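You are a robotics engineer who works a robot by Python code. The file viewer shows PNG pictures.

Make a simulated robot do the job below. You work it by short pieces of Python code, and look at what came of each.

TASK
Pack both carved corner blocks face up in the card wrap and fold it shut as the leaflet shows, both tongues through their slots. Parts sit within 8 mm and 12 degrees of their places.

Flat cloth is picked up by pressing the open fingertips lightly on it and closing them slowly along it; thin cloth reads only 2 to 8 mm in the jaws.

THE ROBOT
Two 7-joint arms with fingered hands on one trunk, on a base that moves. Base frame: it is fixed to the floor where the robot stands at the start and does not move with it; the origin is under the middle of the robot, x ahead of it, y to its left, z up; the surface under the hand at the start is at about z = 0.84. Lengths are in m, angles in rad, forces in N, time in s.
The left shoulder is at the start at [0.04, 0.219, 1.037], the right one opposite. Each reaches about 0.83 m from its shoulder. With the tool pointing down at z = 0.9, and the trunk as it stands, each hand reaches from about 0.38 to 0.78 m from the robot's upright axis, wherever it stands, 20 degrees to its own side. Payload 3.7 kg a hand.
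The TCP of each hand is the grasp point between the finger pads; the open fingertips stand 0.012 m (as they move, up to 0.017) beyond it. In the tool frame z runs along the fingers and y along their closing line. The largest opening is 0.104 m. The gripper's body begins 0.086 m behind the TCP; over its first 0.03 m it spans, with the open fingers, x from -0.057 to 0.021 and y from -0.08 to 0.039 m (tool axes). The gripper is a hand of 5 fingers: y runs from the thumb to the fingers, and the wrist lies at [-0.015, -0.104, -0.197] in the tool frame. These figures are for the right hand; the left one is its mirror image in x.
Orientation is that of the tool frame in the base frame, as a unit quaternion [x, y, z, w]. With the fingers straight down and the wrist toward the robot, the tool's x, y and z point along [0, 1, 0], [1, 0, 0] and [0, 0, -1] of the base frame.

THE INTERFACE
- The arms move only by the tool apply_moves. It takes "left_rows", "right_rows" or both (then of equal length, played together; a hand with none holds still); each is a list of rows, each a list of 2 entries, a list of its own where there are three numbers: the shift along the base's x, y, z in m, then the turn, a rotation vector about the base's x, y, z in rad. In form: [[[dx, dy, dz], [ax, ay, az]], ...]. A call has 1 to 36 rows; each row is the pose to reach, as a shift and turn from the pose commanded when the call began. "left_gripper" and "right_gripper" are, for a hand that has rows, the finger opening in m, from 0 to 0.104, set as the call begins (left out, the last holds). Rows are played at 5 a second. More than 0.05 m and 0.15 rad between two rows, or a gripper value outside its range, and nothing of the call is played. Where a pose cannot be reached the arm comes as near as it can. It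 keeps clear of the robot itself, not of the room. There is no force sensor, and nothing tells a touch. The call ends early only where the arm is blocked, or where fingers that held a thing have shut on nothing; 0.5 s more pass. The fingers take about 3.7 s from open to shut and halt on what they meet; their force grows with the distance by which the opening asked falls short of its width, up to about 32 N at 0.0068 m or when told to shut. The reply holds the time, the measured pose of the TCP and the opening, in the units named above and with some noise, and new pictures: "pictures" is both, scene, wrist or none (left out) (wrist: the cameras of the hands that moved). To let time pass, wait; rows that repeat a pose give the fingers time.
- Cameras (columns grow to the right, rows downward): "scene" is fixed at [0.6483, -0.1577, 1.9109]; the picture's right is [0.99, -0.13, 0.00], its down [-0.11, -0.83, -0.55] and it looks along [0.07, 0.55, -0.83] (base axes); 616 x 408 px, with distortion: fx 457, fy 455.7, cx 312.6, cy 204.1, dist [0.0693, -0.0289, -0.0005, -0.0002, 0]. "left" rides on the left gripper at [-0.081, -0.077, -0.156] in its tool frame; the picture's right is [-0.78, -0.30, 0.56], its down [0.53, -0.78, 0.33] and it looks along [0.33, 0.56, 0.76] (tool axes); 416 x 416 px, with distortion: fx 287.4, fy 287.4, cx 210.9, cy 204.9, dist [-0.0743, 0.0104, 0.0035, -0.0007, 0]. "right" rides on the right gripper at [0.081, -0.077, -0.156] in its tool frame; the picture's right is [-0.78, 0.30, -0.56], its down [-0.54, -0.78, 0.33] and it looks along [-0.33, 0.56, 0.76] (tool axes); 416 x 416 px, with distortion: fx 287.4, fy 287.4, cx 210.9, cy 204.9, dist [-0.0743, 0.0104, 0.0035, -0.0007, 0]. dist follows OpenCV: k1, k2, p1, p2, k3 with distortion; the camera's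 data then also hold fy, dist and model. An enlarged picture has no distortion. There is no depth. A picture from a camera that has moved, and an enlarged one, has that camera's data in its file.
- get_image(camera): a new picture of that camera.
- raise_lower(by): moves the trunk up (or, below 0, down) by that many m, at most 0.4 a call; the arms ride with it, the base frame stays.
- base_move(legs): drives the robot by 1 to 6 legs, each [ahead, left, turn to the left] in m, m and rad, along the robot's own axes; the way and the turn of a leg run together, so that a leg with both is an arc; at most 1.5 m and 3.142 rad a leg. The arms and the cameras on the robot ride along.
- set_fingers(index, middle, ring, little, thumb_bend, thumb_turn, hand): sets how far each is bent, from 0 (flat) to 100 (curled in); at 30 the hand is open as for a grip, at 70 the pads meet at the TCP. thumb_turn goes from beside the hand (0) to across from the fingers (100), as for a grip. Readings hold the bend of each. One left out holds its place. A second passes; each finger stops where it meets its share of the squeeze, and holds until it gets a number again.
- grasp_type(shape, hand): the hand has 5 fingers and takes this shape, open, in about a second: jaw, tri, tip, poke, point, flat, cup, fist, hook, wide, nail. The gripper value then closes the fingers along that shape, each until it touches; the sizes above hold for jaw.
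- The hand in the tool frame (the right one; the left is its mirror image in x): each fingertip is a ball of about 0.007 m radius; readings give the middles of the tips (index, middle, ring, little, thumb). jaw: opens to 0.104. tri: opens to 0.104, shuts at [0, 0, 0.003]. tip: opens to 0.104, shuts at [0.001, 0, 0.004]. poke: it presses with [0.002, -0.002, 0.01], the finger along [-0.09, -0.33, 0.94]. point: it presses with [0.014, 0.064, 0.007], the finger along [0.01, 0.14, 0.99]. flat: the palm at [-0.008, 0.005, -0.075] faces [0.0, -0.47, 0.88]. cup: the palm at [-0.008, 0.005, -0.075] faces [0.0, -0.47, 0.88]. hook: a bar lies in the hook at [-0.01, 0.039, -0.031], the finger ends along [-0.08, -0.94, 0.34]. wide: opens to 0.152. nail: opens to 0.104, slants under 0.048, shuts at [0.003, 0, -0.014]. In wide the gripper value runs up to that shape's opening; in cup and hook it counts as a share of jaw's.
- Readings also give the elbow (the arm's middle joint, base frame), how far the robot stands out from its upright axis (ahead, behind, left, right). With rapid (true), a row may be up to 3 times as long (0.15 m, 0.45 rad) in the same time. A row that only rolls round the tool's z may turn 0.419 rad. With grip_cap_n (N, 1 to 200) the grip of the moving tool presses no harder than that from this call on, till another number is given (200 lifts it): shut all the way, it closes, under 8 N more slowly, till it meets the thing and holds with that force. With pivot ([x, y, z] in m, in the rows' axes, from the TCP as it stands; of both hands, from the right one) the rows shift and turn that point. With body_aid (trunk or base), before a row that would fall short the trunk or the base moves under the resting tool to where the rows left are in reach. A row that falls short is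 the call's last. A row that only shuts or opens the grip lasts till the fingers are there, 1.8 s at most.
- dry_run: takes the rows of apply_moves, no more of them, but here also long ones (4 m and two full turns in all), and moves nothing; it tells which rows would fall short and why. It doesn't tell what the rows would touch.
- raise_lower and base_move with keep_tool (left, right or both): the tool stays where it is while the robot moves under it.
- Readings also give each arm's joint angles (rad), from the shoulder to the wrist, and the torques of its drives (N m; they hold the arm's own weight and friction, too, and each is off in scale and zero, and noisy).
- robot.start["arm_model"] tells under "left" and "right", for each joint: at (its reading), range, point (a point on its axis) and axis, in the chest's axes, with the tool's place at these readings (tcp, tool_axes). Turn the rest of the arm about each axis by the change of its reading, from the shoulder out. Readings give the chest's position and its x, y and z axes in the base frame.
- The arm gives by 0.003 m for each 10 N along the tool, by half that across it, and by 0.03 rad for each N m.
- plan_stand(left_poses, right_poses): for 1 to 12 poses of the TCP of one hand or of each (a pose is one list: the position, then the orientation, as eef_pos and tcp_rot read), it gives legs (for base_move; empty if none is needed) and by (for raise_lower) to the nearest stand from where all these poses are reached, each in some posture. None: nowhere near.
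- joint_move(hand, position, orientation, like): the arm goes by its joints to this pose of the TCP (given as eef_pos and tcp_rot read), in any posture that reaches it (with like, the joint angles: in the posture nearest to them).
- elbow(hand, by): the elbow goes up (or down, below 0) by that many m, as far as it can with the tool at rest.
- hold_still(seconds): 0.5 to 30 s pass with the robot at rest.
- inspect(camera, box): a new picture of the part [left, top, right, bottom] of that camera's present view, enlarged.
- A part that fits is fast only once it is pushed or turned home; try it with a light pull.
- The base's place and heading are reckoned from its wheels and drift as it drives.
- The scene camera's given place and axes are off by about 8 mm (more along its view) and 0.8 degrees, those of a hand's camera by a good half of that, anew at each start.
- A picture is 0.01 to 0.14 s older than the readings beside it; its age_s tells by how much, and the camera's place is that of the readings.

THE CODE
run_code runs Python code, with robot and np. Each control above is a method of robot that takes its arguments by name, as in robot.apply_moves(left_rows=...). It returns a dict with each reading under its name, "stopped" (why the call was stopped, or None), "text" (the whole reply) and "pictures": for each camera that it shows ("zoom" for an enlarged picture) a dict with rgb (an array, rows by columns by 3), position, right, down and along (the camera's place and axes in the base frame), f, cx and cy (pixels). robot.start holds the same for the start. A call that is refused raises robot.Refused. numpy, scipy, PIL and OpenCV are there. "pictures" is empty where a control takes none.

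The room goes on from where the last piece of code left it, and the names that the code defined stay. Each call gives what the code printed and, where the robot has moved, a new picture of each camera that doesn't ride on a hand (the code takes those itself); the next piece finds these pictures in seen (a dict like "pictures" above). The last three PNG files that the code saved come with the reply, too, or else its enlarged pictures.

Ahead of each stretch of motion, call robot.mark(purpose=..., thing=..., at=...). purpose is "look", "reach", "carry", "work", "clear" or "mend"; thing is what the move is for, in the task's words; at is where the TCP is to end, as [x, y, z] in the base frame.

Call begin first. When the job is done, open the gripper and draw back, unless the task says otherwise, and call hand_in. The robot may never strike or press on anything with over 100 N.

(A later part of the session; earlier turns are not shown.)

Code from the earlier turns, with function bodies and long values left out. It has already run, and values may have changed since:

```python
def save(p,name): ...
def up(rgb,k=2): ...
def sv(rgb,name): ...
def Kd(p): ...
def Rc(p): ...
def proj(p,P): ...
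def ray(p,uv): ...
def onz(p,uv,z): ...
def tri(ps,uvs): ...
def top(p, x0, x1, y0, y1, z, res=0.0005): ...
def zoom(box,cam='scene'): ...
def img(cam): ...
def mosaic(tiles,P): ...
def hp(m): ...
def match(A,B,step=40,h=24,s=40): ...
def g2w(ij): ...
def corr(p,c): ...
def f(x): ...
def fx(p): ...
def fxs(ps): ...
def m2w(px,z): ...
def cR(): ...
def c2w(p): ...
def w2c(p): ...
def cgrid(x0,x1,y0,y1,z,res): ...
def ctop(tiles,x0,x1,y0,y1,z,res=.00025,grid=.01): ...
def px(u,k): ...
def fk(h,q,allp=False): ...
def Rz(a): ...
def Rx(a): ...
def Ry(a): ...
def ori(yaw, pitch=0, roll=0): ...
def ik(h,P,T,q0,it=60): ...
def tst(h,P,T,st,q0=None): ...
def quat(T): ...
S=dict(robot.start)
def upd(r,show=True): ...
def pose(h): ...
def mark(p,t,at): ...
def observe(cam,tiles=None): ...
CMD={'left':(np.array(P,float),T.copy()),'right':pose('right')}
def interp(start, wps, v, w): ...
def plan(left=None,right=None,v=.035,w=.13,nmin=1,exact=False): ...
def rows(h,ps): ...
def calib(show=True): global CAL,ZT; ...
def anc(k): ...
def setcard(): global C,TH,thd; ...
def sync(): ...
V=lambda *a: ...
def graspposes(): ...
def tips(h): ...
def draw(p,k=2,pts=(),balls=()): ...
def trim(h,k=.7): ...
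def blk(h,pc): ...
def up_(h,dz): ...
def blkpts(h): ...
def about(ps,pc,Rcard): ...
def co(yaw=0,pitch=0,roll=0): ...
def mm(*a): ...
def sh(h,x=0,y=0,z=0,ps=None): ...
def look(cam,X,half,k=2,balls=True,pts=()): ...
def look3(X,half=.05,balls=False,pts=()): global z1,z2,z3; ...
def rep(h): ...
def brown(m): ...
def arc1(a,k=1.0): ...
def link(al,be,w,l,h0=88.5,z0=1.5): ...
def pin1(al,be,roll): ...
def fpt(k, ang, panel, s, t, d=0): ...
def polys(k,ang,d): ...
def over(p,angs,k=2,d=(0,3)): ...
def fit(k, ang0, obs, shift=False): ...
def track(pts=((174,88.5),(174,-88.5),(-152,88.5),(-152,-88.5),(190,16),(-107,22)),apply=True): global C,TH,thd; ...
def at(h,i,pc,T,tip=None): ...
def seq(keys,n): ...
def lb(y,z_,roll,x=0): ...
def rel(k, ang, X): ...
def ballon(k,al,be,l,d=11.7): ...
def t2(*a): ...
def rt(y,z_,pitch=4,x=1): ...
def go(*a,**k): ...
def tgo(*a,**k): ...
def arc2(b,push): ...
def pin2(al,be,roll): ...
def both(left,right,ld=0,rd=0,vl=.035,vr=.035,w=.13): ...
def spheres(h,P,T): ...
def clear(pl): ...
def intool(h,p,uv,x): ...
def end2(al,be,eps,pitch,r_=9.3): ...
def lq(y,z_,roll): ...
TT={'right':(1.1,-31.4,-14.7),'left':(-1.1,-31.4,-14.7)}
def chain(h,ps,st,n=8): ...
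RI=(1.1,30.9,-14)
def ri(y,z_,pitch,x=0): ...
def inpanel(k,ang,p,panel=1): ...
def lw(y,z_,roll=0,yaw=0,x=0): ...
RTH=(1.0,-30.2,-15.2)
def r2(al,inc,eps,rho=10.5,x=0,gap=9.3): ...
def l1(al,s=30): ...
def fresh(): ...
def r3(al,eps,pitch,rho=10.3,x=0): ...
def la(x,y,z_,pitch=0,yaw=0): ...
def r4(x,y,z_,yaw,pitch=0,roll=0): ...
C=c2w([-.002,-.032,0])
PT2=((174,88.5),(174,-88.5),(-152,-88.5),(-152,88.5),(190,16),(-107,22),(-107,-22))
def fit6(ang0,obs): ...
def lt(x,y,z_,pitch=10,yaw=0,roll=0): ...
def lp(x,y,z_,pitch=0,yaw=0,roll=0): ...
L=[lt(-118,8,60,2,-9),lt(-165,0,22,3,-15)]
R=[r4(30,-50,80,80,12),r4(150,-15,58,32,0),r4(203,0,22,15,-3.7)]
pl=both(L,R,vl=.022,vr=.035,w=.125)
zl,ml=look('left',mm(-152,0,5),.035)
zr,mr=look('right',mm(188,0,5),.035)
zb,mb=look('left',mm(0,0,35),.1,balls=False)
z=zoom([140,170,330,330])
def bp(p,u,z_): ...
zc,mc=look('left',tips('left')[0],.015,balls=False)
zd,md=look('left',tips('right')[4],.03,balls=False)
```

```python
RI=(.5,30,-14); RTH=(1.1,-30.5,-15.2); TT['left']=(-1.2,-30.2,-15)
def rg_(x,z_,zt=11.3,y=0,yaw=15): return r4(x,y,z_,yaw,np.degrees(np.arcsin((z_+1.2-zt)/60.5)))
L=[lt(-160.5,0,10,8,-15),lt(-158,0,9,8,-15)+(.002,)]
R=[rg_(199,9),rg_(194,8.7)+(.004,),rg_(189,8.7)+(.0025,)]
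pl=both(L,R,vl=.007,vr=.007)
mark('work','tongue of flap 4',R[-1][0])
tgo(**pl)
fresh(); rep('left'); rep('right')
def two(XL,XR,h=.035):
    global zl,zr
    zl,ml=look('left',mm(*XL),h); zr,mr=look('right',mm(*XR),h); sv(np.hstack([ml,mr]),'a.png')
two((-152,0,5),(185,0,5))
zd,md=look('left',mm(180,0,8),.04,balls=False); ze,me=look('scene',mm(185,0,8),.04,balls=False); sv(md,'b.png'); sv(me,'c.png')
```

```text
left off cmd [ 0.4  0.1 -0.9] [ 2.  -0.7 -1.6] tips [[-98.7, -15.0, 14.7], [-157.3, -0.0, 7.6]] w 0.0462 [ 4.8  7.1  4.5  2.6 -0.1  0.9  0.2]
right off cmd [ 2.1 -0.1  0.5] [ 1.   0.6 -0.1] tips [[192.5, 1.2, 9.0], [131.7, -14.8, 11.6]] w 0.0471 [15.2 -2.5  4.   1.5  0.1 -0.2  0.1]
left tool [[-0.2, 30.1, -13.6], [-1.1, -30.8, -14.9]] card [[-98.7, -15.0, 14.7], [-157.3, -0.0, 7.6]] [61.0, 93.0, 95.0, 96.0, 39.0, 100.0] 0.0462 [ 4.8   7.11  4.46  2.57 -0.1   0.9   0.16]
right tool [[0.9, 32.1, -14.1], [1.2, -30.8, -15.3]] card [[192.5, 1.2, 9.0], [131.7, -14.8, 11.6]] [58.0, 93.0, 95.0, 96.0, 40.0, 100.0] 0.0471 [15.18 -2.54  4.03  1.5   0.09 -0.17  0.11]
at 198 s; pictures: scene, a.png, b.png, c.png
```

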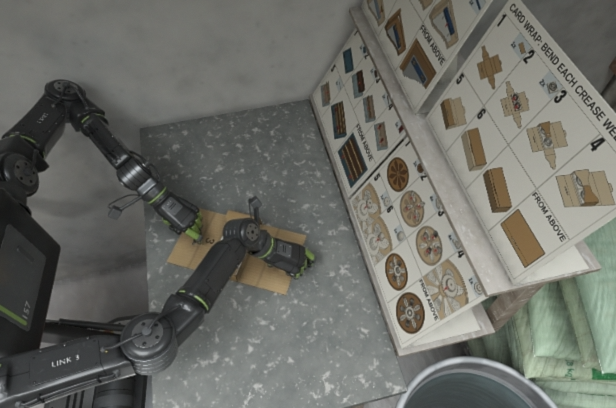

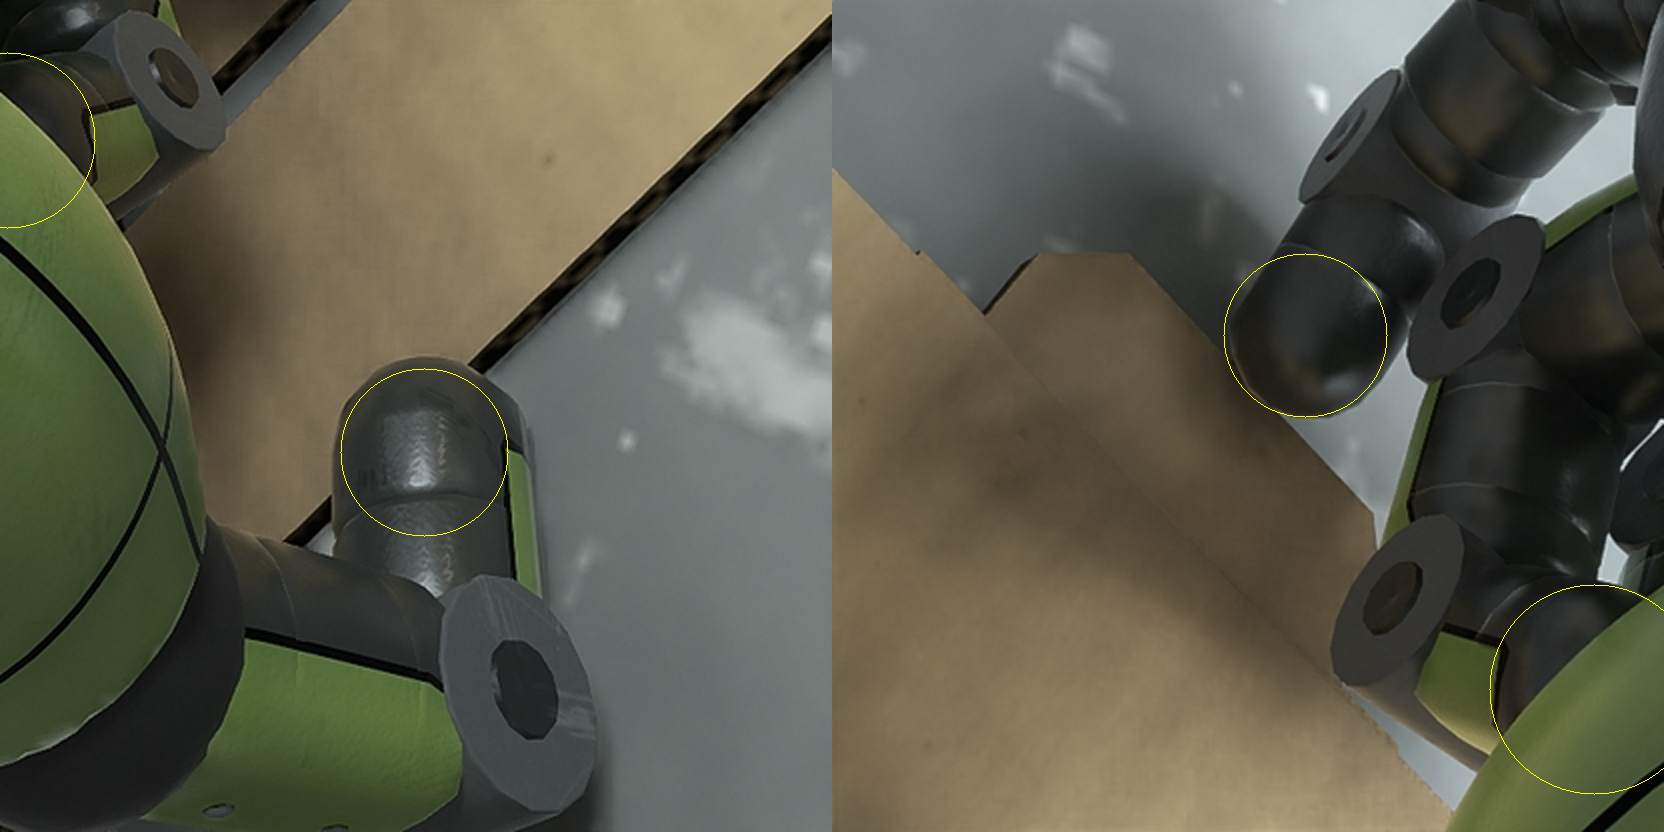

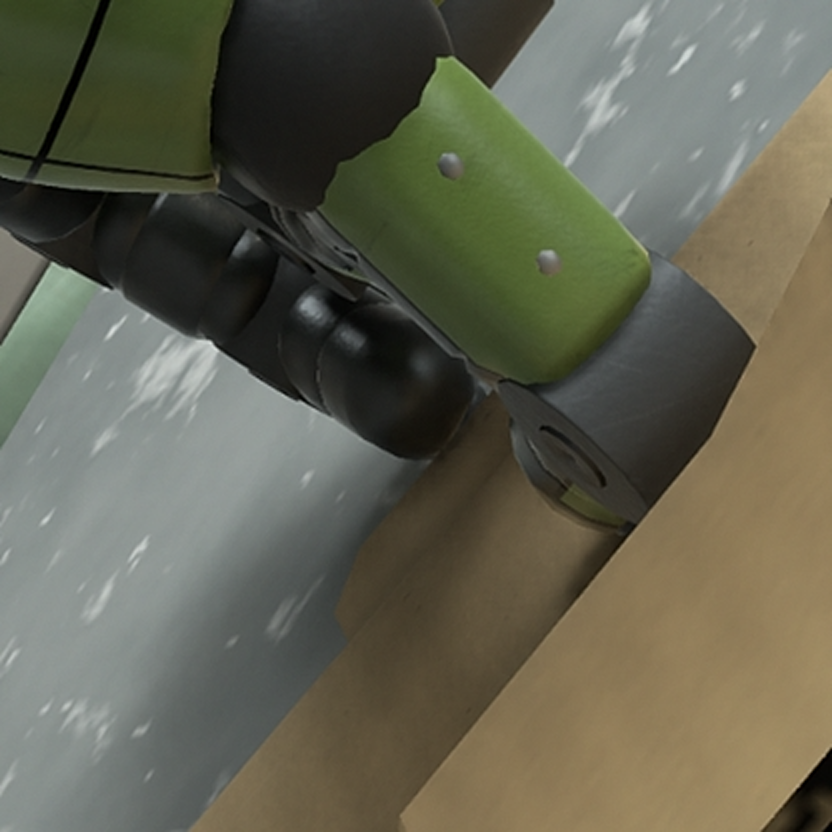

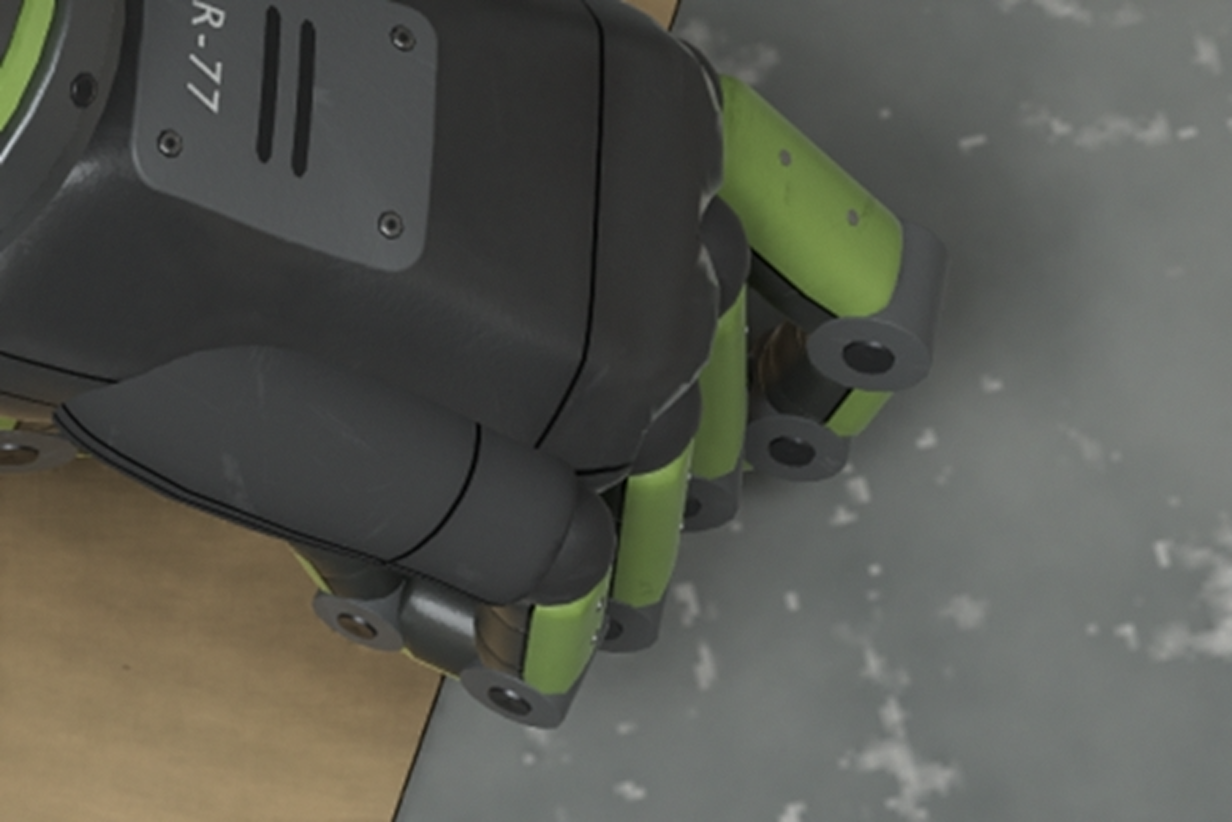

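```python
for u in [(1130,254),(1374,515),(1036,254),(984,313)]: print('R',bp(zr,(u[0]-832,u[1]),3))
for u in [(830,16),(468,364),(286,540)]: print('L top',bp(zl,u,3))
```

```text
R [189.3  16.3   3. ]
R [189.3 -15.7   3. ]
R [182.1  22.5   3. ]
R [174.2  22.7   3. ]
L top [-150.8  -48.9    3. ]
L top [-151.    -5.5    3. ]
L top [-151.1   17.8    3. ]
at 198 s; pictures: none, as the robot has not moved
```

```python
T0={'right':np.array([17.9,-.3,3.9,-.1,-.6,-.3,.2]),'left':np.array([5.2,6.8,4.9,2.2,-.1,.8,.1])}
def force(h,i=0):
    p,t,pts,axs=fk(h,S[h+'_joint angles'],True); p=p+t@np.array(S[h+'_fingertips'][i]); J=np.cross(axs,p-pts)
    w=np.array([.4,.4,.6,.6,2,2,2]); d=np.array(S[h+'_joint torques'])-T0[h]
    F=np.linalg.lstsq(J*w[:,None],d*w,rcond=None)[0]; print(h,'force on things (card axes)',np.round(F@cR(),1),'res',np.round(d-J@F,1))
force('right'); force('left',4)
```

```text
right force on things (card axes) [-4.1 -0.6 -1.2] res [-0.9 -0.4  0.2  0.3 -0.2  0.1 -0. ]
left force on things (card axes) [ 0.1 -0.7 -0.4] res [-0.2  0.5 -0.3  0.2 -0.1  0.   0. ]
at 198 s; pictures: none, as the robot has not moved
```

```python
tgo(left=[lt(-155.5,0,9.3,8,-15)],right=[rg_(186,8.7,10.8)],v=.002)
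fresh(); rep('left'); rep('right'); force('right'); force('left',4)
two((-152,0,5),(185,0,5))
zd,md=look('left',mm(180,0,8),.04,balls=False); sv(md,'b.png')
```

```text
err right [ 2.3 -2.4  2.4] 0.005
left off cmd [-2.1 -0.1 -0.8] [-0.  -0.3 -0.8] tips [[-98.3, -14.8, 15.4], [-157.9, 0.5, 6.9]] w 0.0476 [ 5.7  5.4  5.2  1.6 -0.3  1.2  0.1]
right off cmd [ 3.1 -1.3  2.4] [ 3.1 -1.3 -0.6] tips [[192.0, -1.4, 8.5], [130.1, -16.3, 11.7]] w 0.0473 [13.9 -5.3  4.3  2.1  0.8 -0.1  0. ]
left tool [[-0.2, 30.1, -13.6], [-0.9, -32.0, -13.5]] card [[-98.3, -14.8, 15.4], [-157.9, 0.5, 6.9]] [61.0, 93.0, 95.0, 96.0, 38.0, 100.0] 0.0476 [ 5.66  5.44  5.18  1.61 -0.34  1.22  0.14]
right tool [[-0.4, 32.9, -12.8], [1.2, -30.8, -15.3]] card [[192.0, -1.4, 8.5], [130.1, -16.3, 11.7]] [57.0, 93.0, 95.0, 96.0, 39.0, 100.0] 0.0473 [13.93 -5.27  4.31  2.13  0.8  -0.09  0.02]
right force on things (card axes) [-8.1 -1.4 -1.1] res [-1.  -1.4  0.4 -0.4 -0.2  0.1 -0.1]
left force on things (card axes) [ 4.9 -1.  -3. ] res [ 0.1 -0.3  0.1 -0.   0.  -0.   0. ]
at 199 s; pictures: scene, a.png, b.png
```

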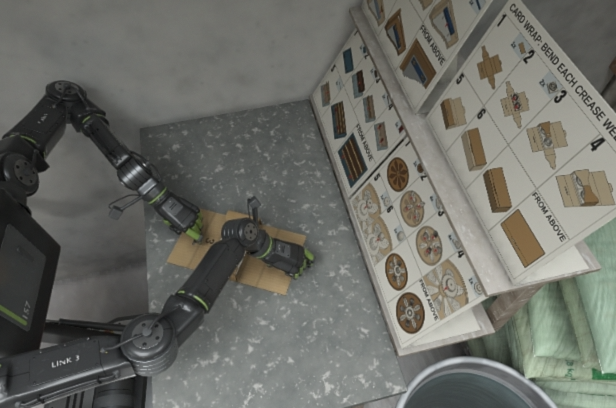

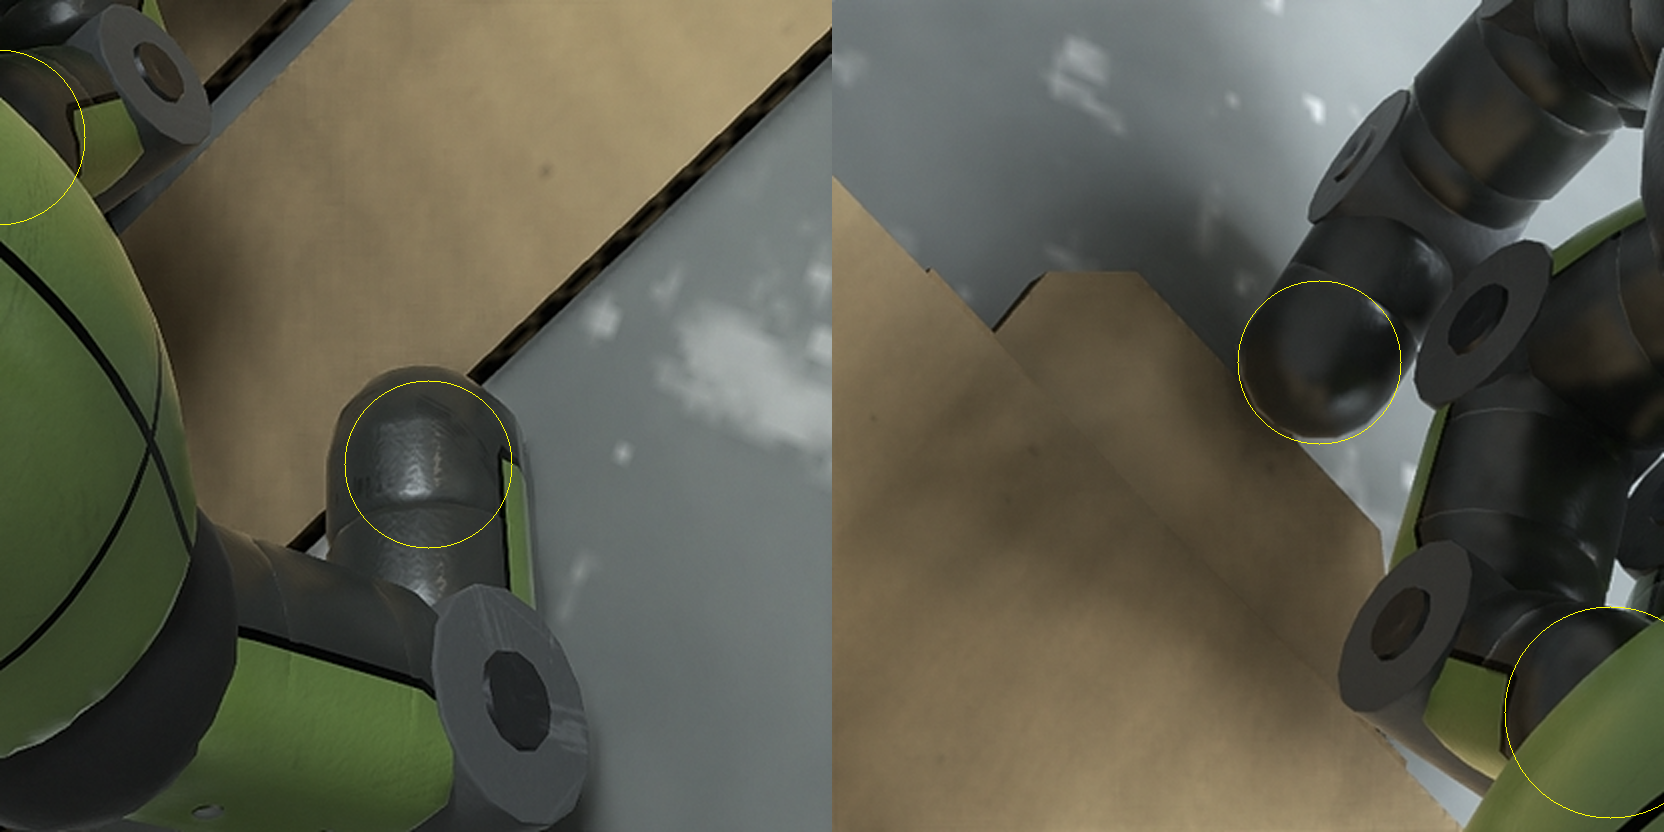

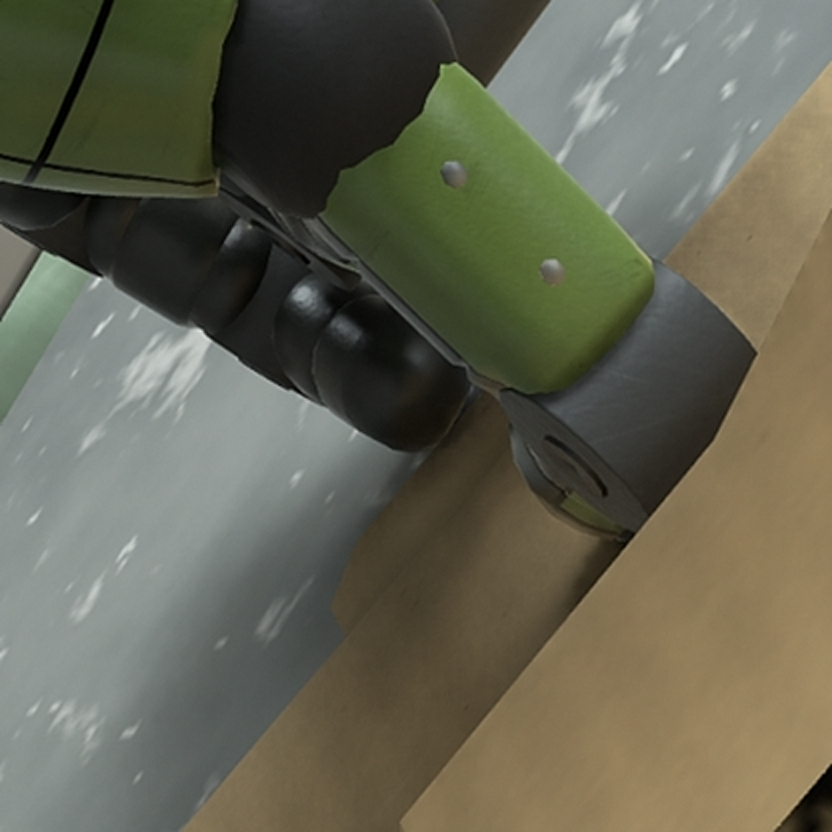

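```python
tgo(right=[rg_(184,10,10.5),rg_(182.5,15.5,10)],v=.002)
fresh(); rep('right'); force('right'); force('left',4)
two((-152,0,5),(185,0,5))
zd,md=look('left',mm(180,0,8),.04,balls=False); sv(md,'b.png')
```

```text
err right [ 4.2 -3.4  3.6] 0.007
left off cmd [-2.8 -0.1 -0.6] [-1.6 -1.2 -1. ] tips [[-99.4, -15.3, 15.3], [-159.1, 0.0, 7.0]] w 0.0465 [ 5.5  5.8  6.   1.3 -0.7  1.8  0.1]
right off cmd [ 5.2 -1.5  3.6] [ 4.3 -1.2  1.3] tips [[189.1, -1.3, 17.4], [128.5, -16.2, 12.4]] w 0.0476 [12.8 -6.9  4.6  3.6  1.  -0.7  0. ]
right tool [[0.3, 31.7, -13.2], [1.2, -30.8, -15.3]] card [[189.1, -1.3, 17.4], [128.5, -16.2, 12.4]] [59.0, 93.0, 95.0, 96.0, 39.0, 100.0] 0.0476 [12.84 -6.94  4.6   3.64  1.04 -0.73  0.05]
right force on things (card axes) [-10.7  -0.3  -1.2] res [-1.5 -1.2  0.5 -0.2 -0.2  0.1 -0. ]
left force on things (card axes) [ 8.7 -1.  -3.3] res [-0.9  0.7  0.1  0.1 -0.   0.1  0. ]
at 201 s; pictures: scene, a.png, b.png
```

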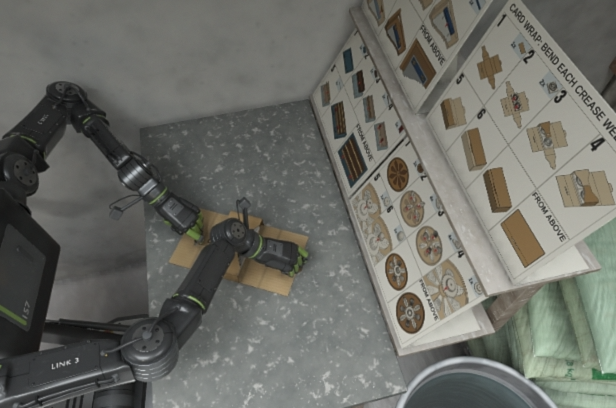

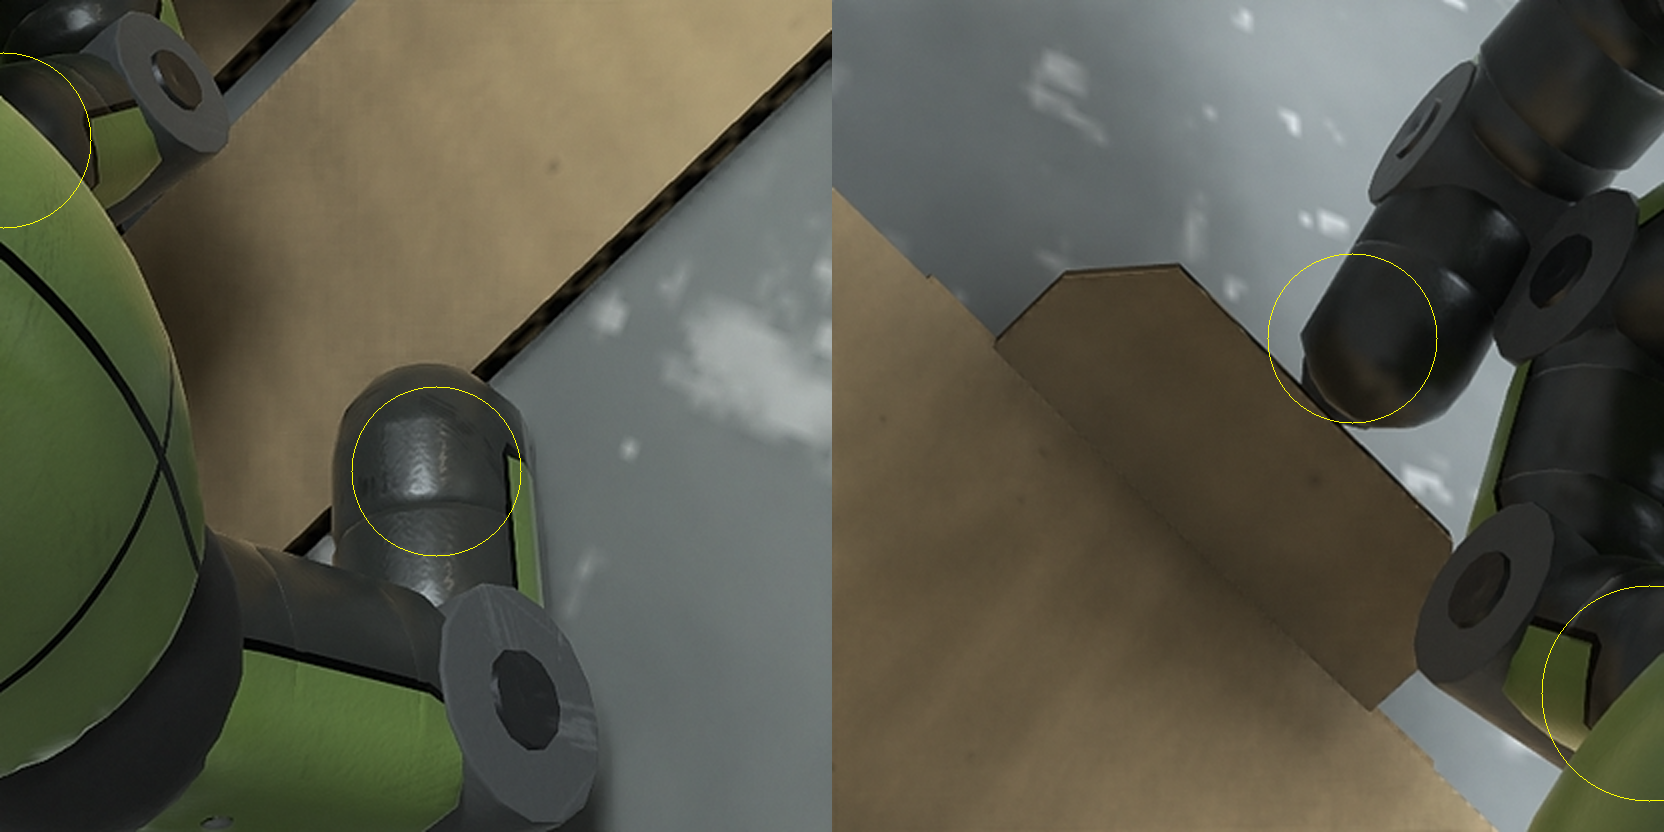

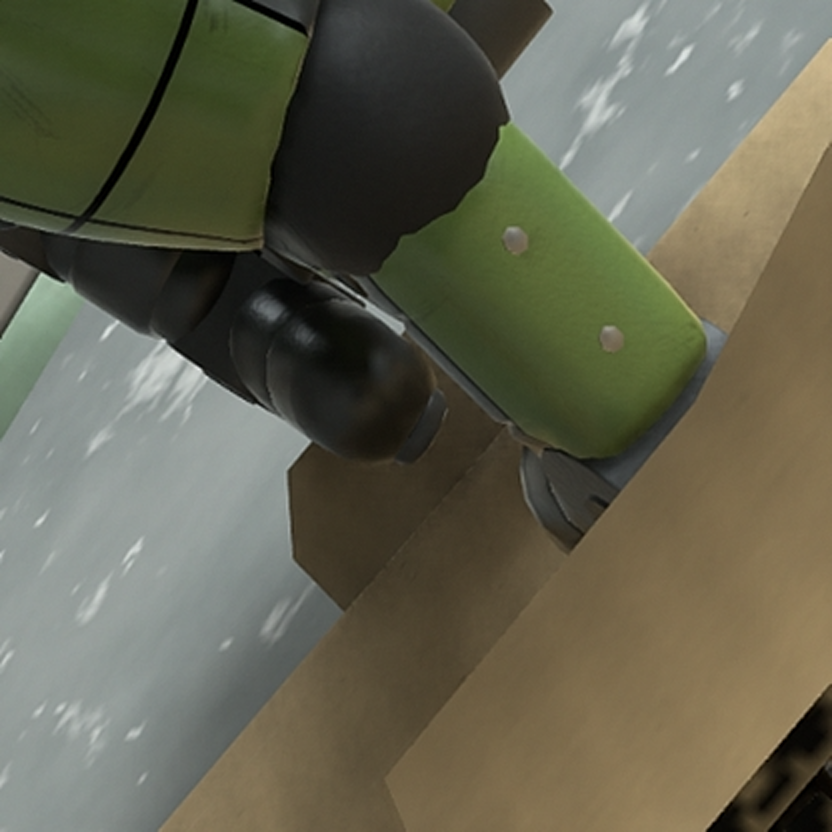

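```python
fresh()
two((-130,0,5),(185,0,5),.05)
zd,md=look('left',mm(180,0,8),.04,balls=False); zb,mb=look('left',mm(0,-30,25),.13,balls=False); sv(np.hstack([md,mb]),'b.png')
z=zoom([140,170,330,330]); sv(up(z['rgb'],2),'c.png')
```

```text
left off cmd [-2.2 -0.7 -0.8] [ 0.7 -0.9 -2.3] tips [[-98.0, -15.4, 14.5], [-157.6, -0.1, 6.3]] w 0.0465 [ 5.5  5.8  6.   1.3 -0.7  1.8  0.1]
right off cmd [ 4.8 -1.3  2.5] [-1.1  0.9 -0.1] tips [[186.1, -0.2, 16.2], [125.6, -15.1, 11.2]] w 0.0476 [12.8 -6.9  4.6  3.6  1.  -0.7  0. ]
at 201 s; pictures: a.png, b.png, c.png
```

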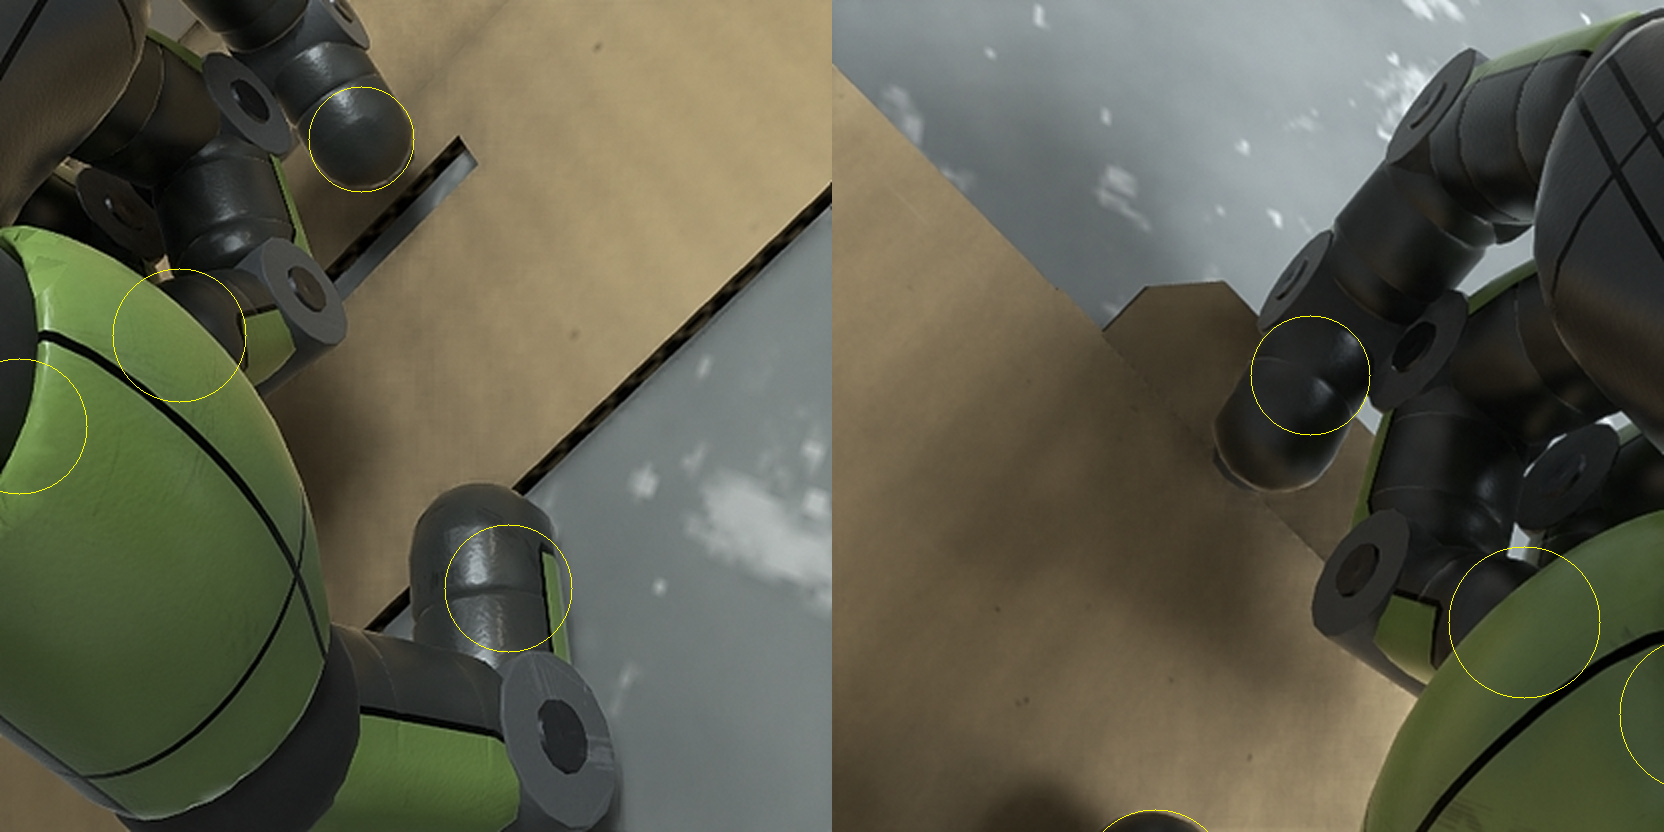

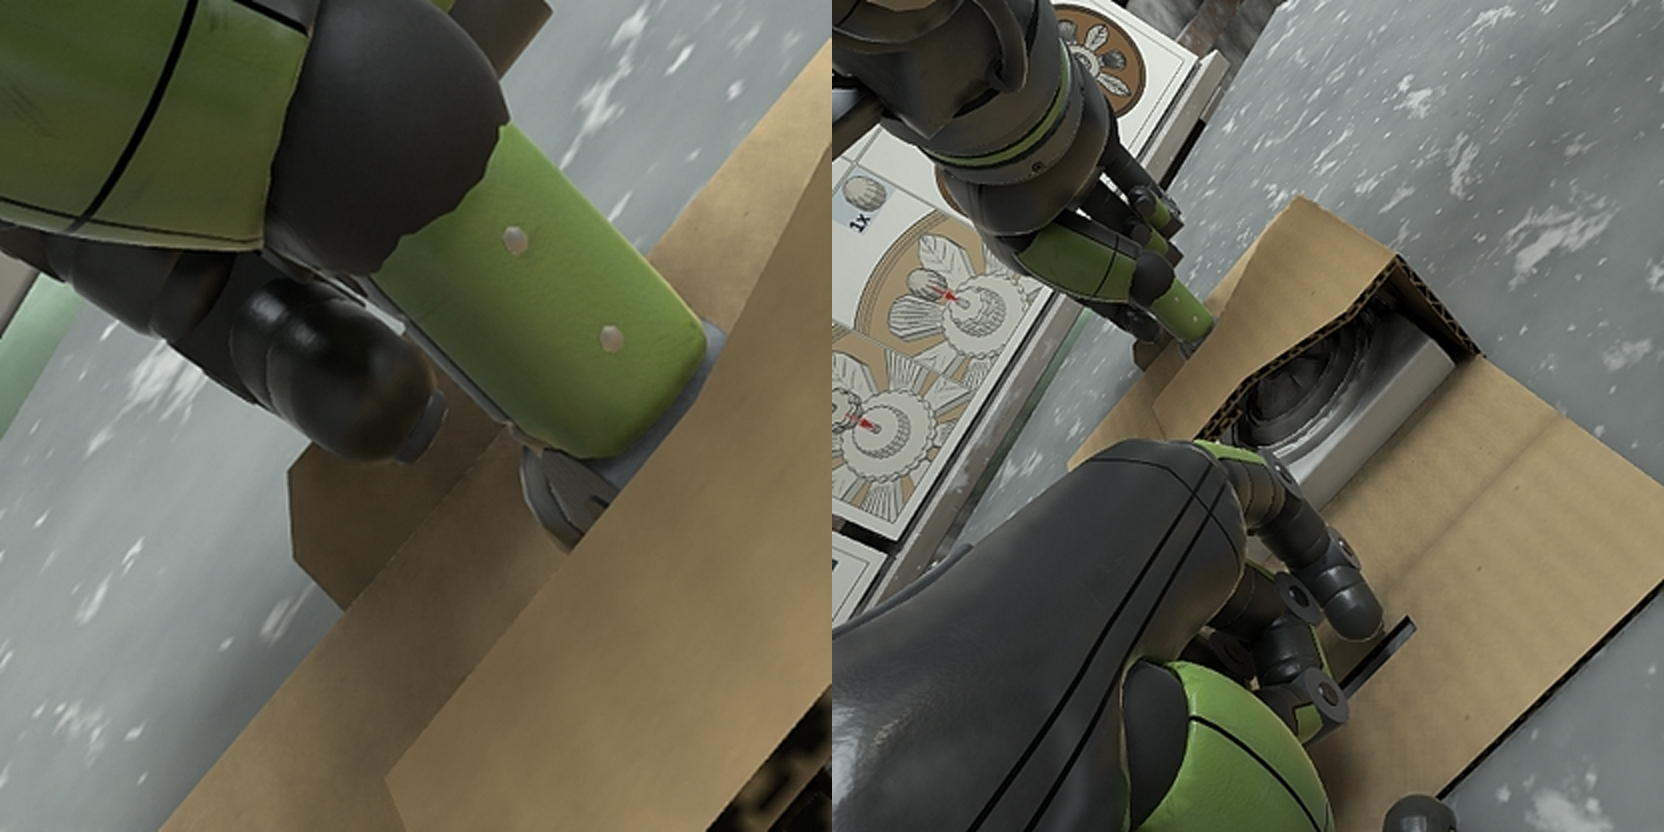

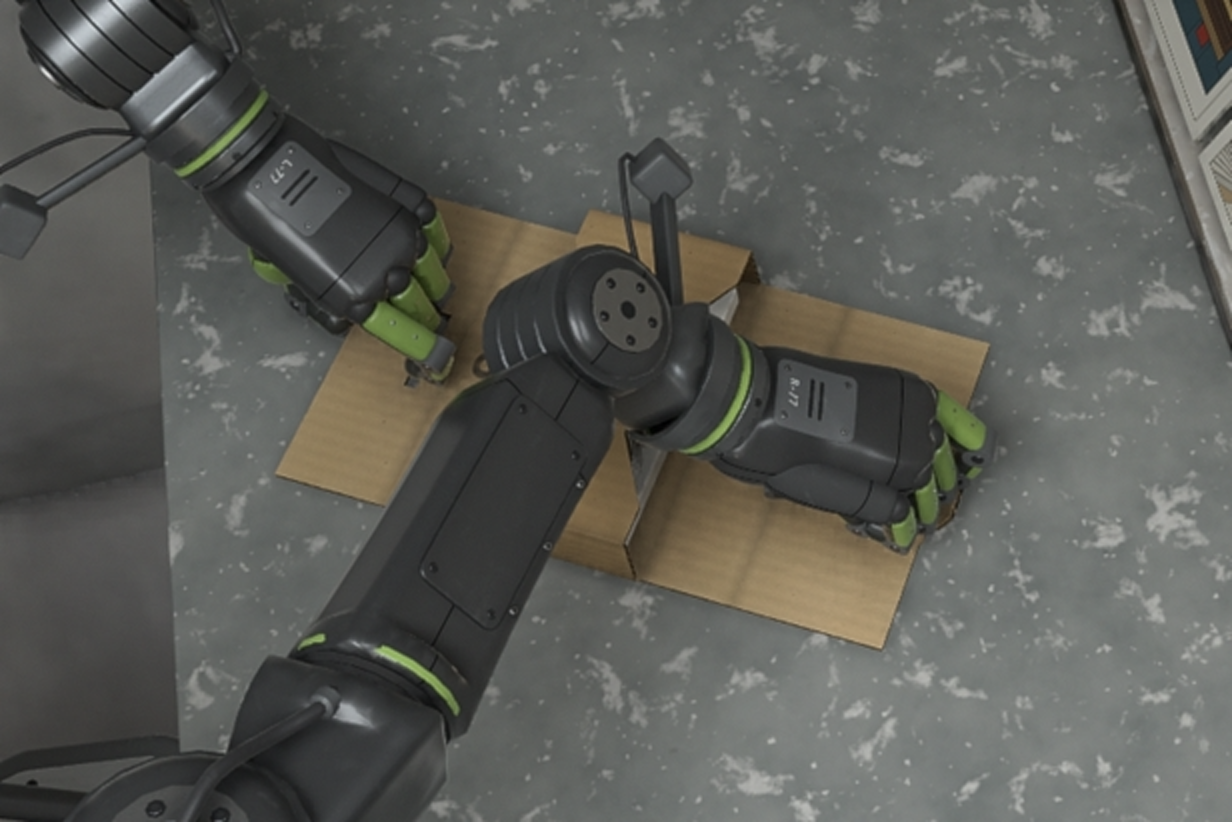

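```python
track(PT2[:4])
print(t2((zr,(1222-832,282)),(zd,(288,470))),t2((zr,(1147-832,287)),(zd,(293,556))),t2((zr,(1103-832,329)),(zd,(345,610))))
a=fit(4,[0,0,25],[(zr,(1222-832,282),2,15.2,16.2,0),(zd,(288,470),2,15.2,16.2,0),(zr,(1147-832,287),2,8,22.1,0),(zd,(293,556),2,8,22.1,0),(zr,(1103-832,329),2,0,22.1,0),(zd,(345,610),2,0,22.1,0),(z,(989,344),1,78.2,88.5,0),(z,(883,648),1,78.2,-88.5,0)])
print(bp(zr,(1103-832,329),3),bp(zl,(830,184),3),bp(zl,(513,492),3))
```

```text
moves [[6.8, -1.6], [5.6, -2.0], [5.6, 0.0]]
card moved [ 6.2 -0.8] mm -0.33 deg; n 3
(array([184.7,  16. ,  11.8]), array([0.2, 0.2])) (array([179.3,  22. ,   7.6]), array([0.1, 0.1])) (array([174.7,  22.1,   1.9]), array([0.3, 0.3]))
flap 4 angles [-3.8  6.  33.9] shift [-0.1  0.1] res mm [-0.2 -0.6 -0.1 -0.1 -0.2 -0.4  0.   0.1 -0.5  0.3 -0.5 -0.3  0.4  0.3 -1.   1. ]
[173.8  22.1   3. ] [-152.3  -55.2    3. ] [-153.    -4.9    3. ]
at 201 s; pictures: 1095_zoom.png, 1096_zoom.png
```

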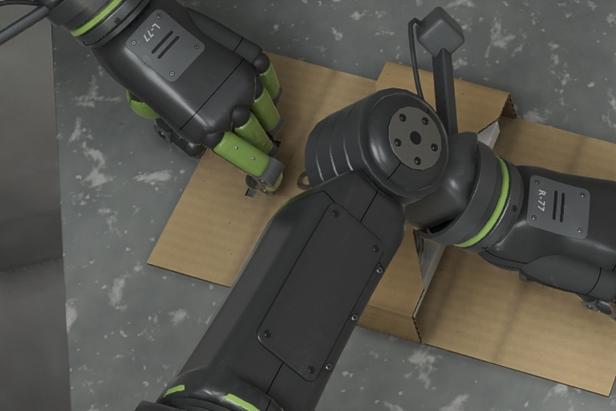

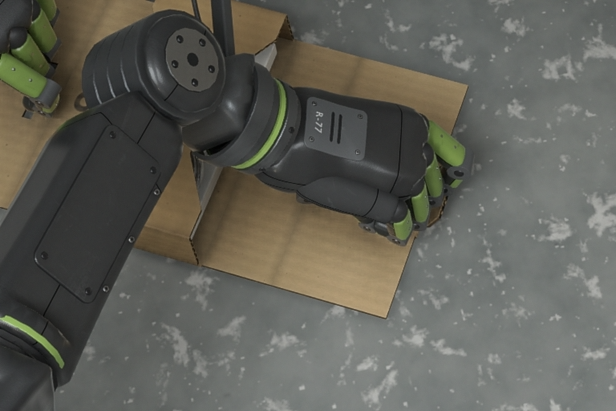

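```python
R=[rg_(181,23,16),rg_(190,24.5,17),rg_(198,19,16),rg_(199,10,12.5),rg_(195,9.2,11.5),rg_(190,9.8,11.3),rg_(185,12.5,11.2),rg_(179,16,11.2),rg_(174.5,18.5,11.2),rg_(171,19.3,11.5),rg_(169,17,11.8)]
L=[lt(-159.5,0,9.3,8,-15),lt(-157.3,0,9.3,8,-15)]; L=[CMD['left']]*2+L; L+=[L[-1]]*(len(R)-len(L))
mark('work','tongue of flap 4',R[-1][0])
tgo(left=L,right=R,exact=True)
fresh(); rep('right'); force('right'); force('left',4)
two((-152,0,5),(175,0,5),.04)
zd,md=look('left',mm(175,0,8),.04,balls=False); sv(md,'b.png')
```

```text
left off cmd [-1.5 -0.9 -0.2] [-0.5 -0.7 -1.7] tips [[-100.1, -15.2, 15.2], [-158.6, -0.6, 7.9]] w 0.0459 [ 5.5  6.2  5.4  1.6 -0.5  1.1  0.1]
right off cmd [ 2.4 -2.5  1.1] [ 2.1 -0.4 -1. ] tips [[172.9, -1.3, 16.6], [112.4, -16.3, 11.7]] w 0.0471 [14.4 -4.2  4.4  1.5  0.1 -0.1  0.1]
right tool [[0.3, 31.7, -13.2], [1.2, -30.8, -15.3]] card [[172.9, -1.3, 16.6], [112.4, -16.3, 11.7]] [59.0, 93.0, 95.0, 96.0, 40.0, 100.0] 0.0471 [14.44 -4.19  4.43  1.5   0.08 -0.07  0.1 ]
right force on things (card axes) [-6.1 -2.1  0.6] res [-2.  -1.6  0.5 -0.3 -0.3  0.1 -0. ]
left force on things (card axes) [ 4.   0.1 -1.7] res [-0.3 -0.   0.1  0.1 -0.  -0.   0. ]
at 205 s; pictures: scene, a.png, b.png
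```

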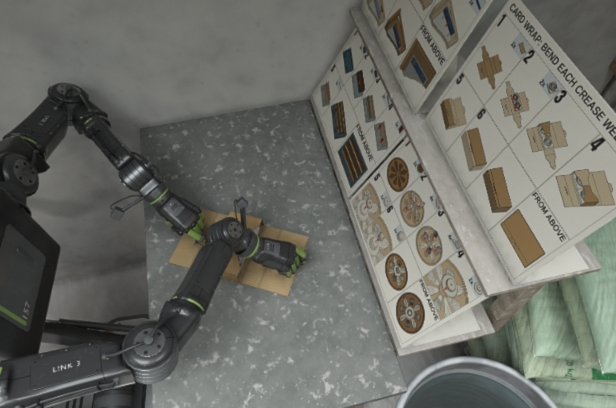

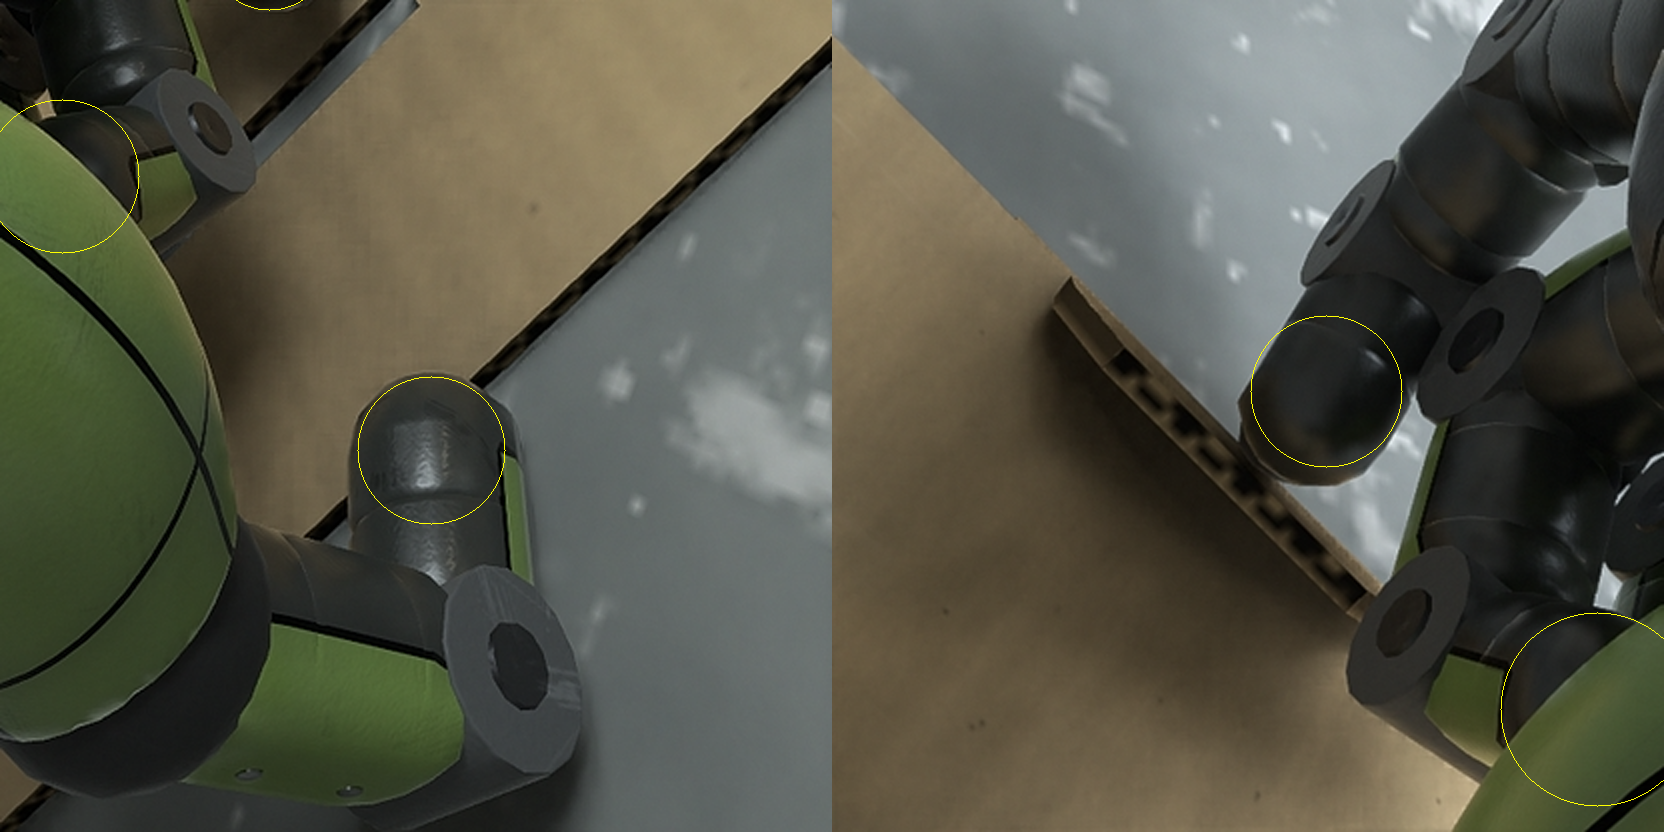

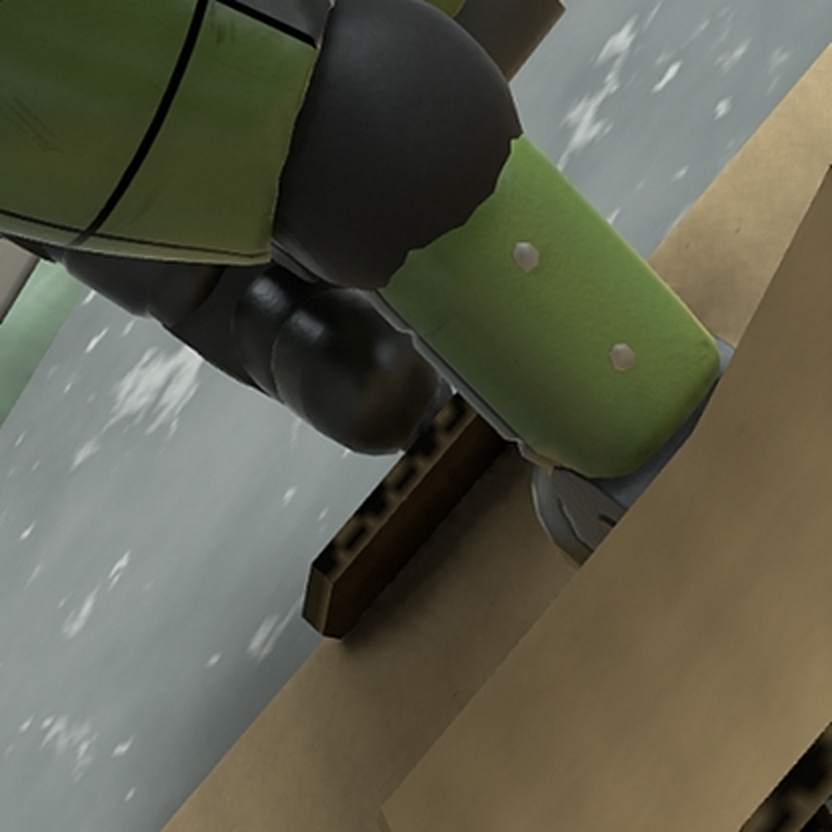

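```python
print(t2((zr,(1108-832,365)),(zd,(329,582))),t2((zr,(1123-832,346)),(zd,(313,563))),t2((zr,(1053-832,299)),(zd,(324,636))),t2((zr,(1071-832,278)),(zd,(303,615))))
print(bp(zr,(833-832,37),3),bp(zr,(1015-832,218),3))
a=fit(4,[0,0,130],[(zr,(1108-832,365),2,15.2,16.2,0),(zd,(329,582),2,15.2,16.2,0),(zr,(1123-832,346),2,15.2,16.2,3),(zd,(313,563),2,15.2,16.2,3),(zr,(1053-832,299),2,8,22.1,0),(zd,(324,636),2,8,22.1,0),(zr,(1071-832,278),2,8,22.1,3),(zd,(303,615),2,8,22.1,3)],shift=True)
```

```text
(array([161.6,  15.9,   9.7]), array([0.7, 0.7])) (array([163.3,  16. ,  11.3]), array([0.4, 0.4])) (array([168. ,  22.3,   4.3]), array([0.3, 0.3])) (array([169.5,  22.4,   6.6]), array([0.1, 0.1]))
[173.3  53.3   3. ] [173.5  29.5   3. ]
flap 4 angles [ -0.9   0.8 140.6] shift [ 0. -0.] res mm [-1.1 -0.2  0.3 -0.2 -0.3 -0.6 -0.3 -0.5 -0.3  0.3  0.1 -0.4  0.2  0.2  0.  -0.4]
at 205 s; pictures: none, as the robot has not moved
```

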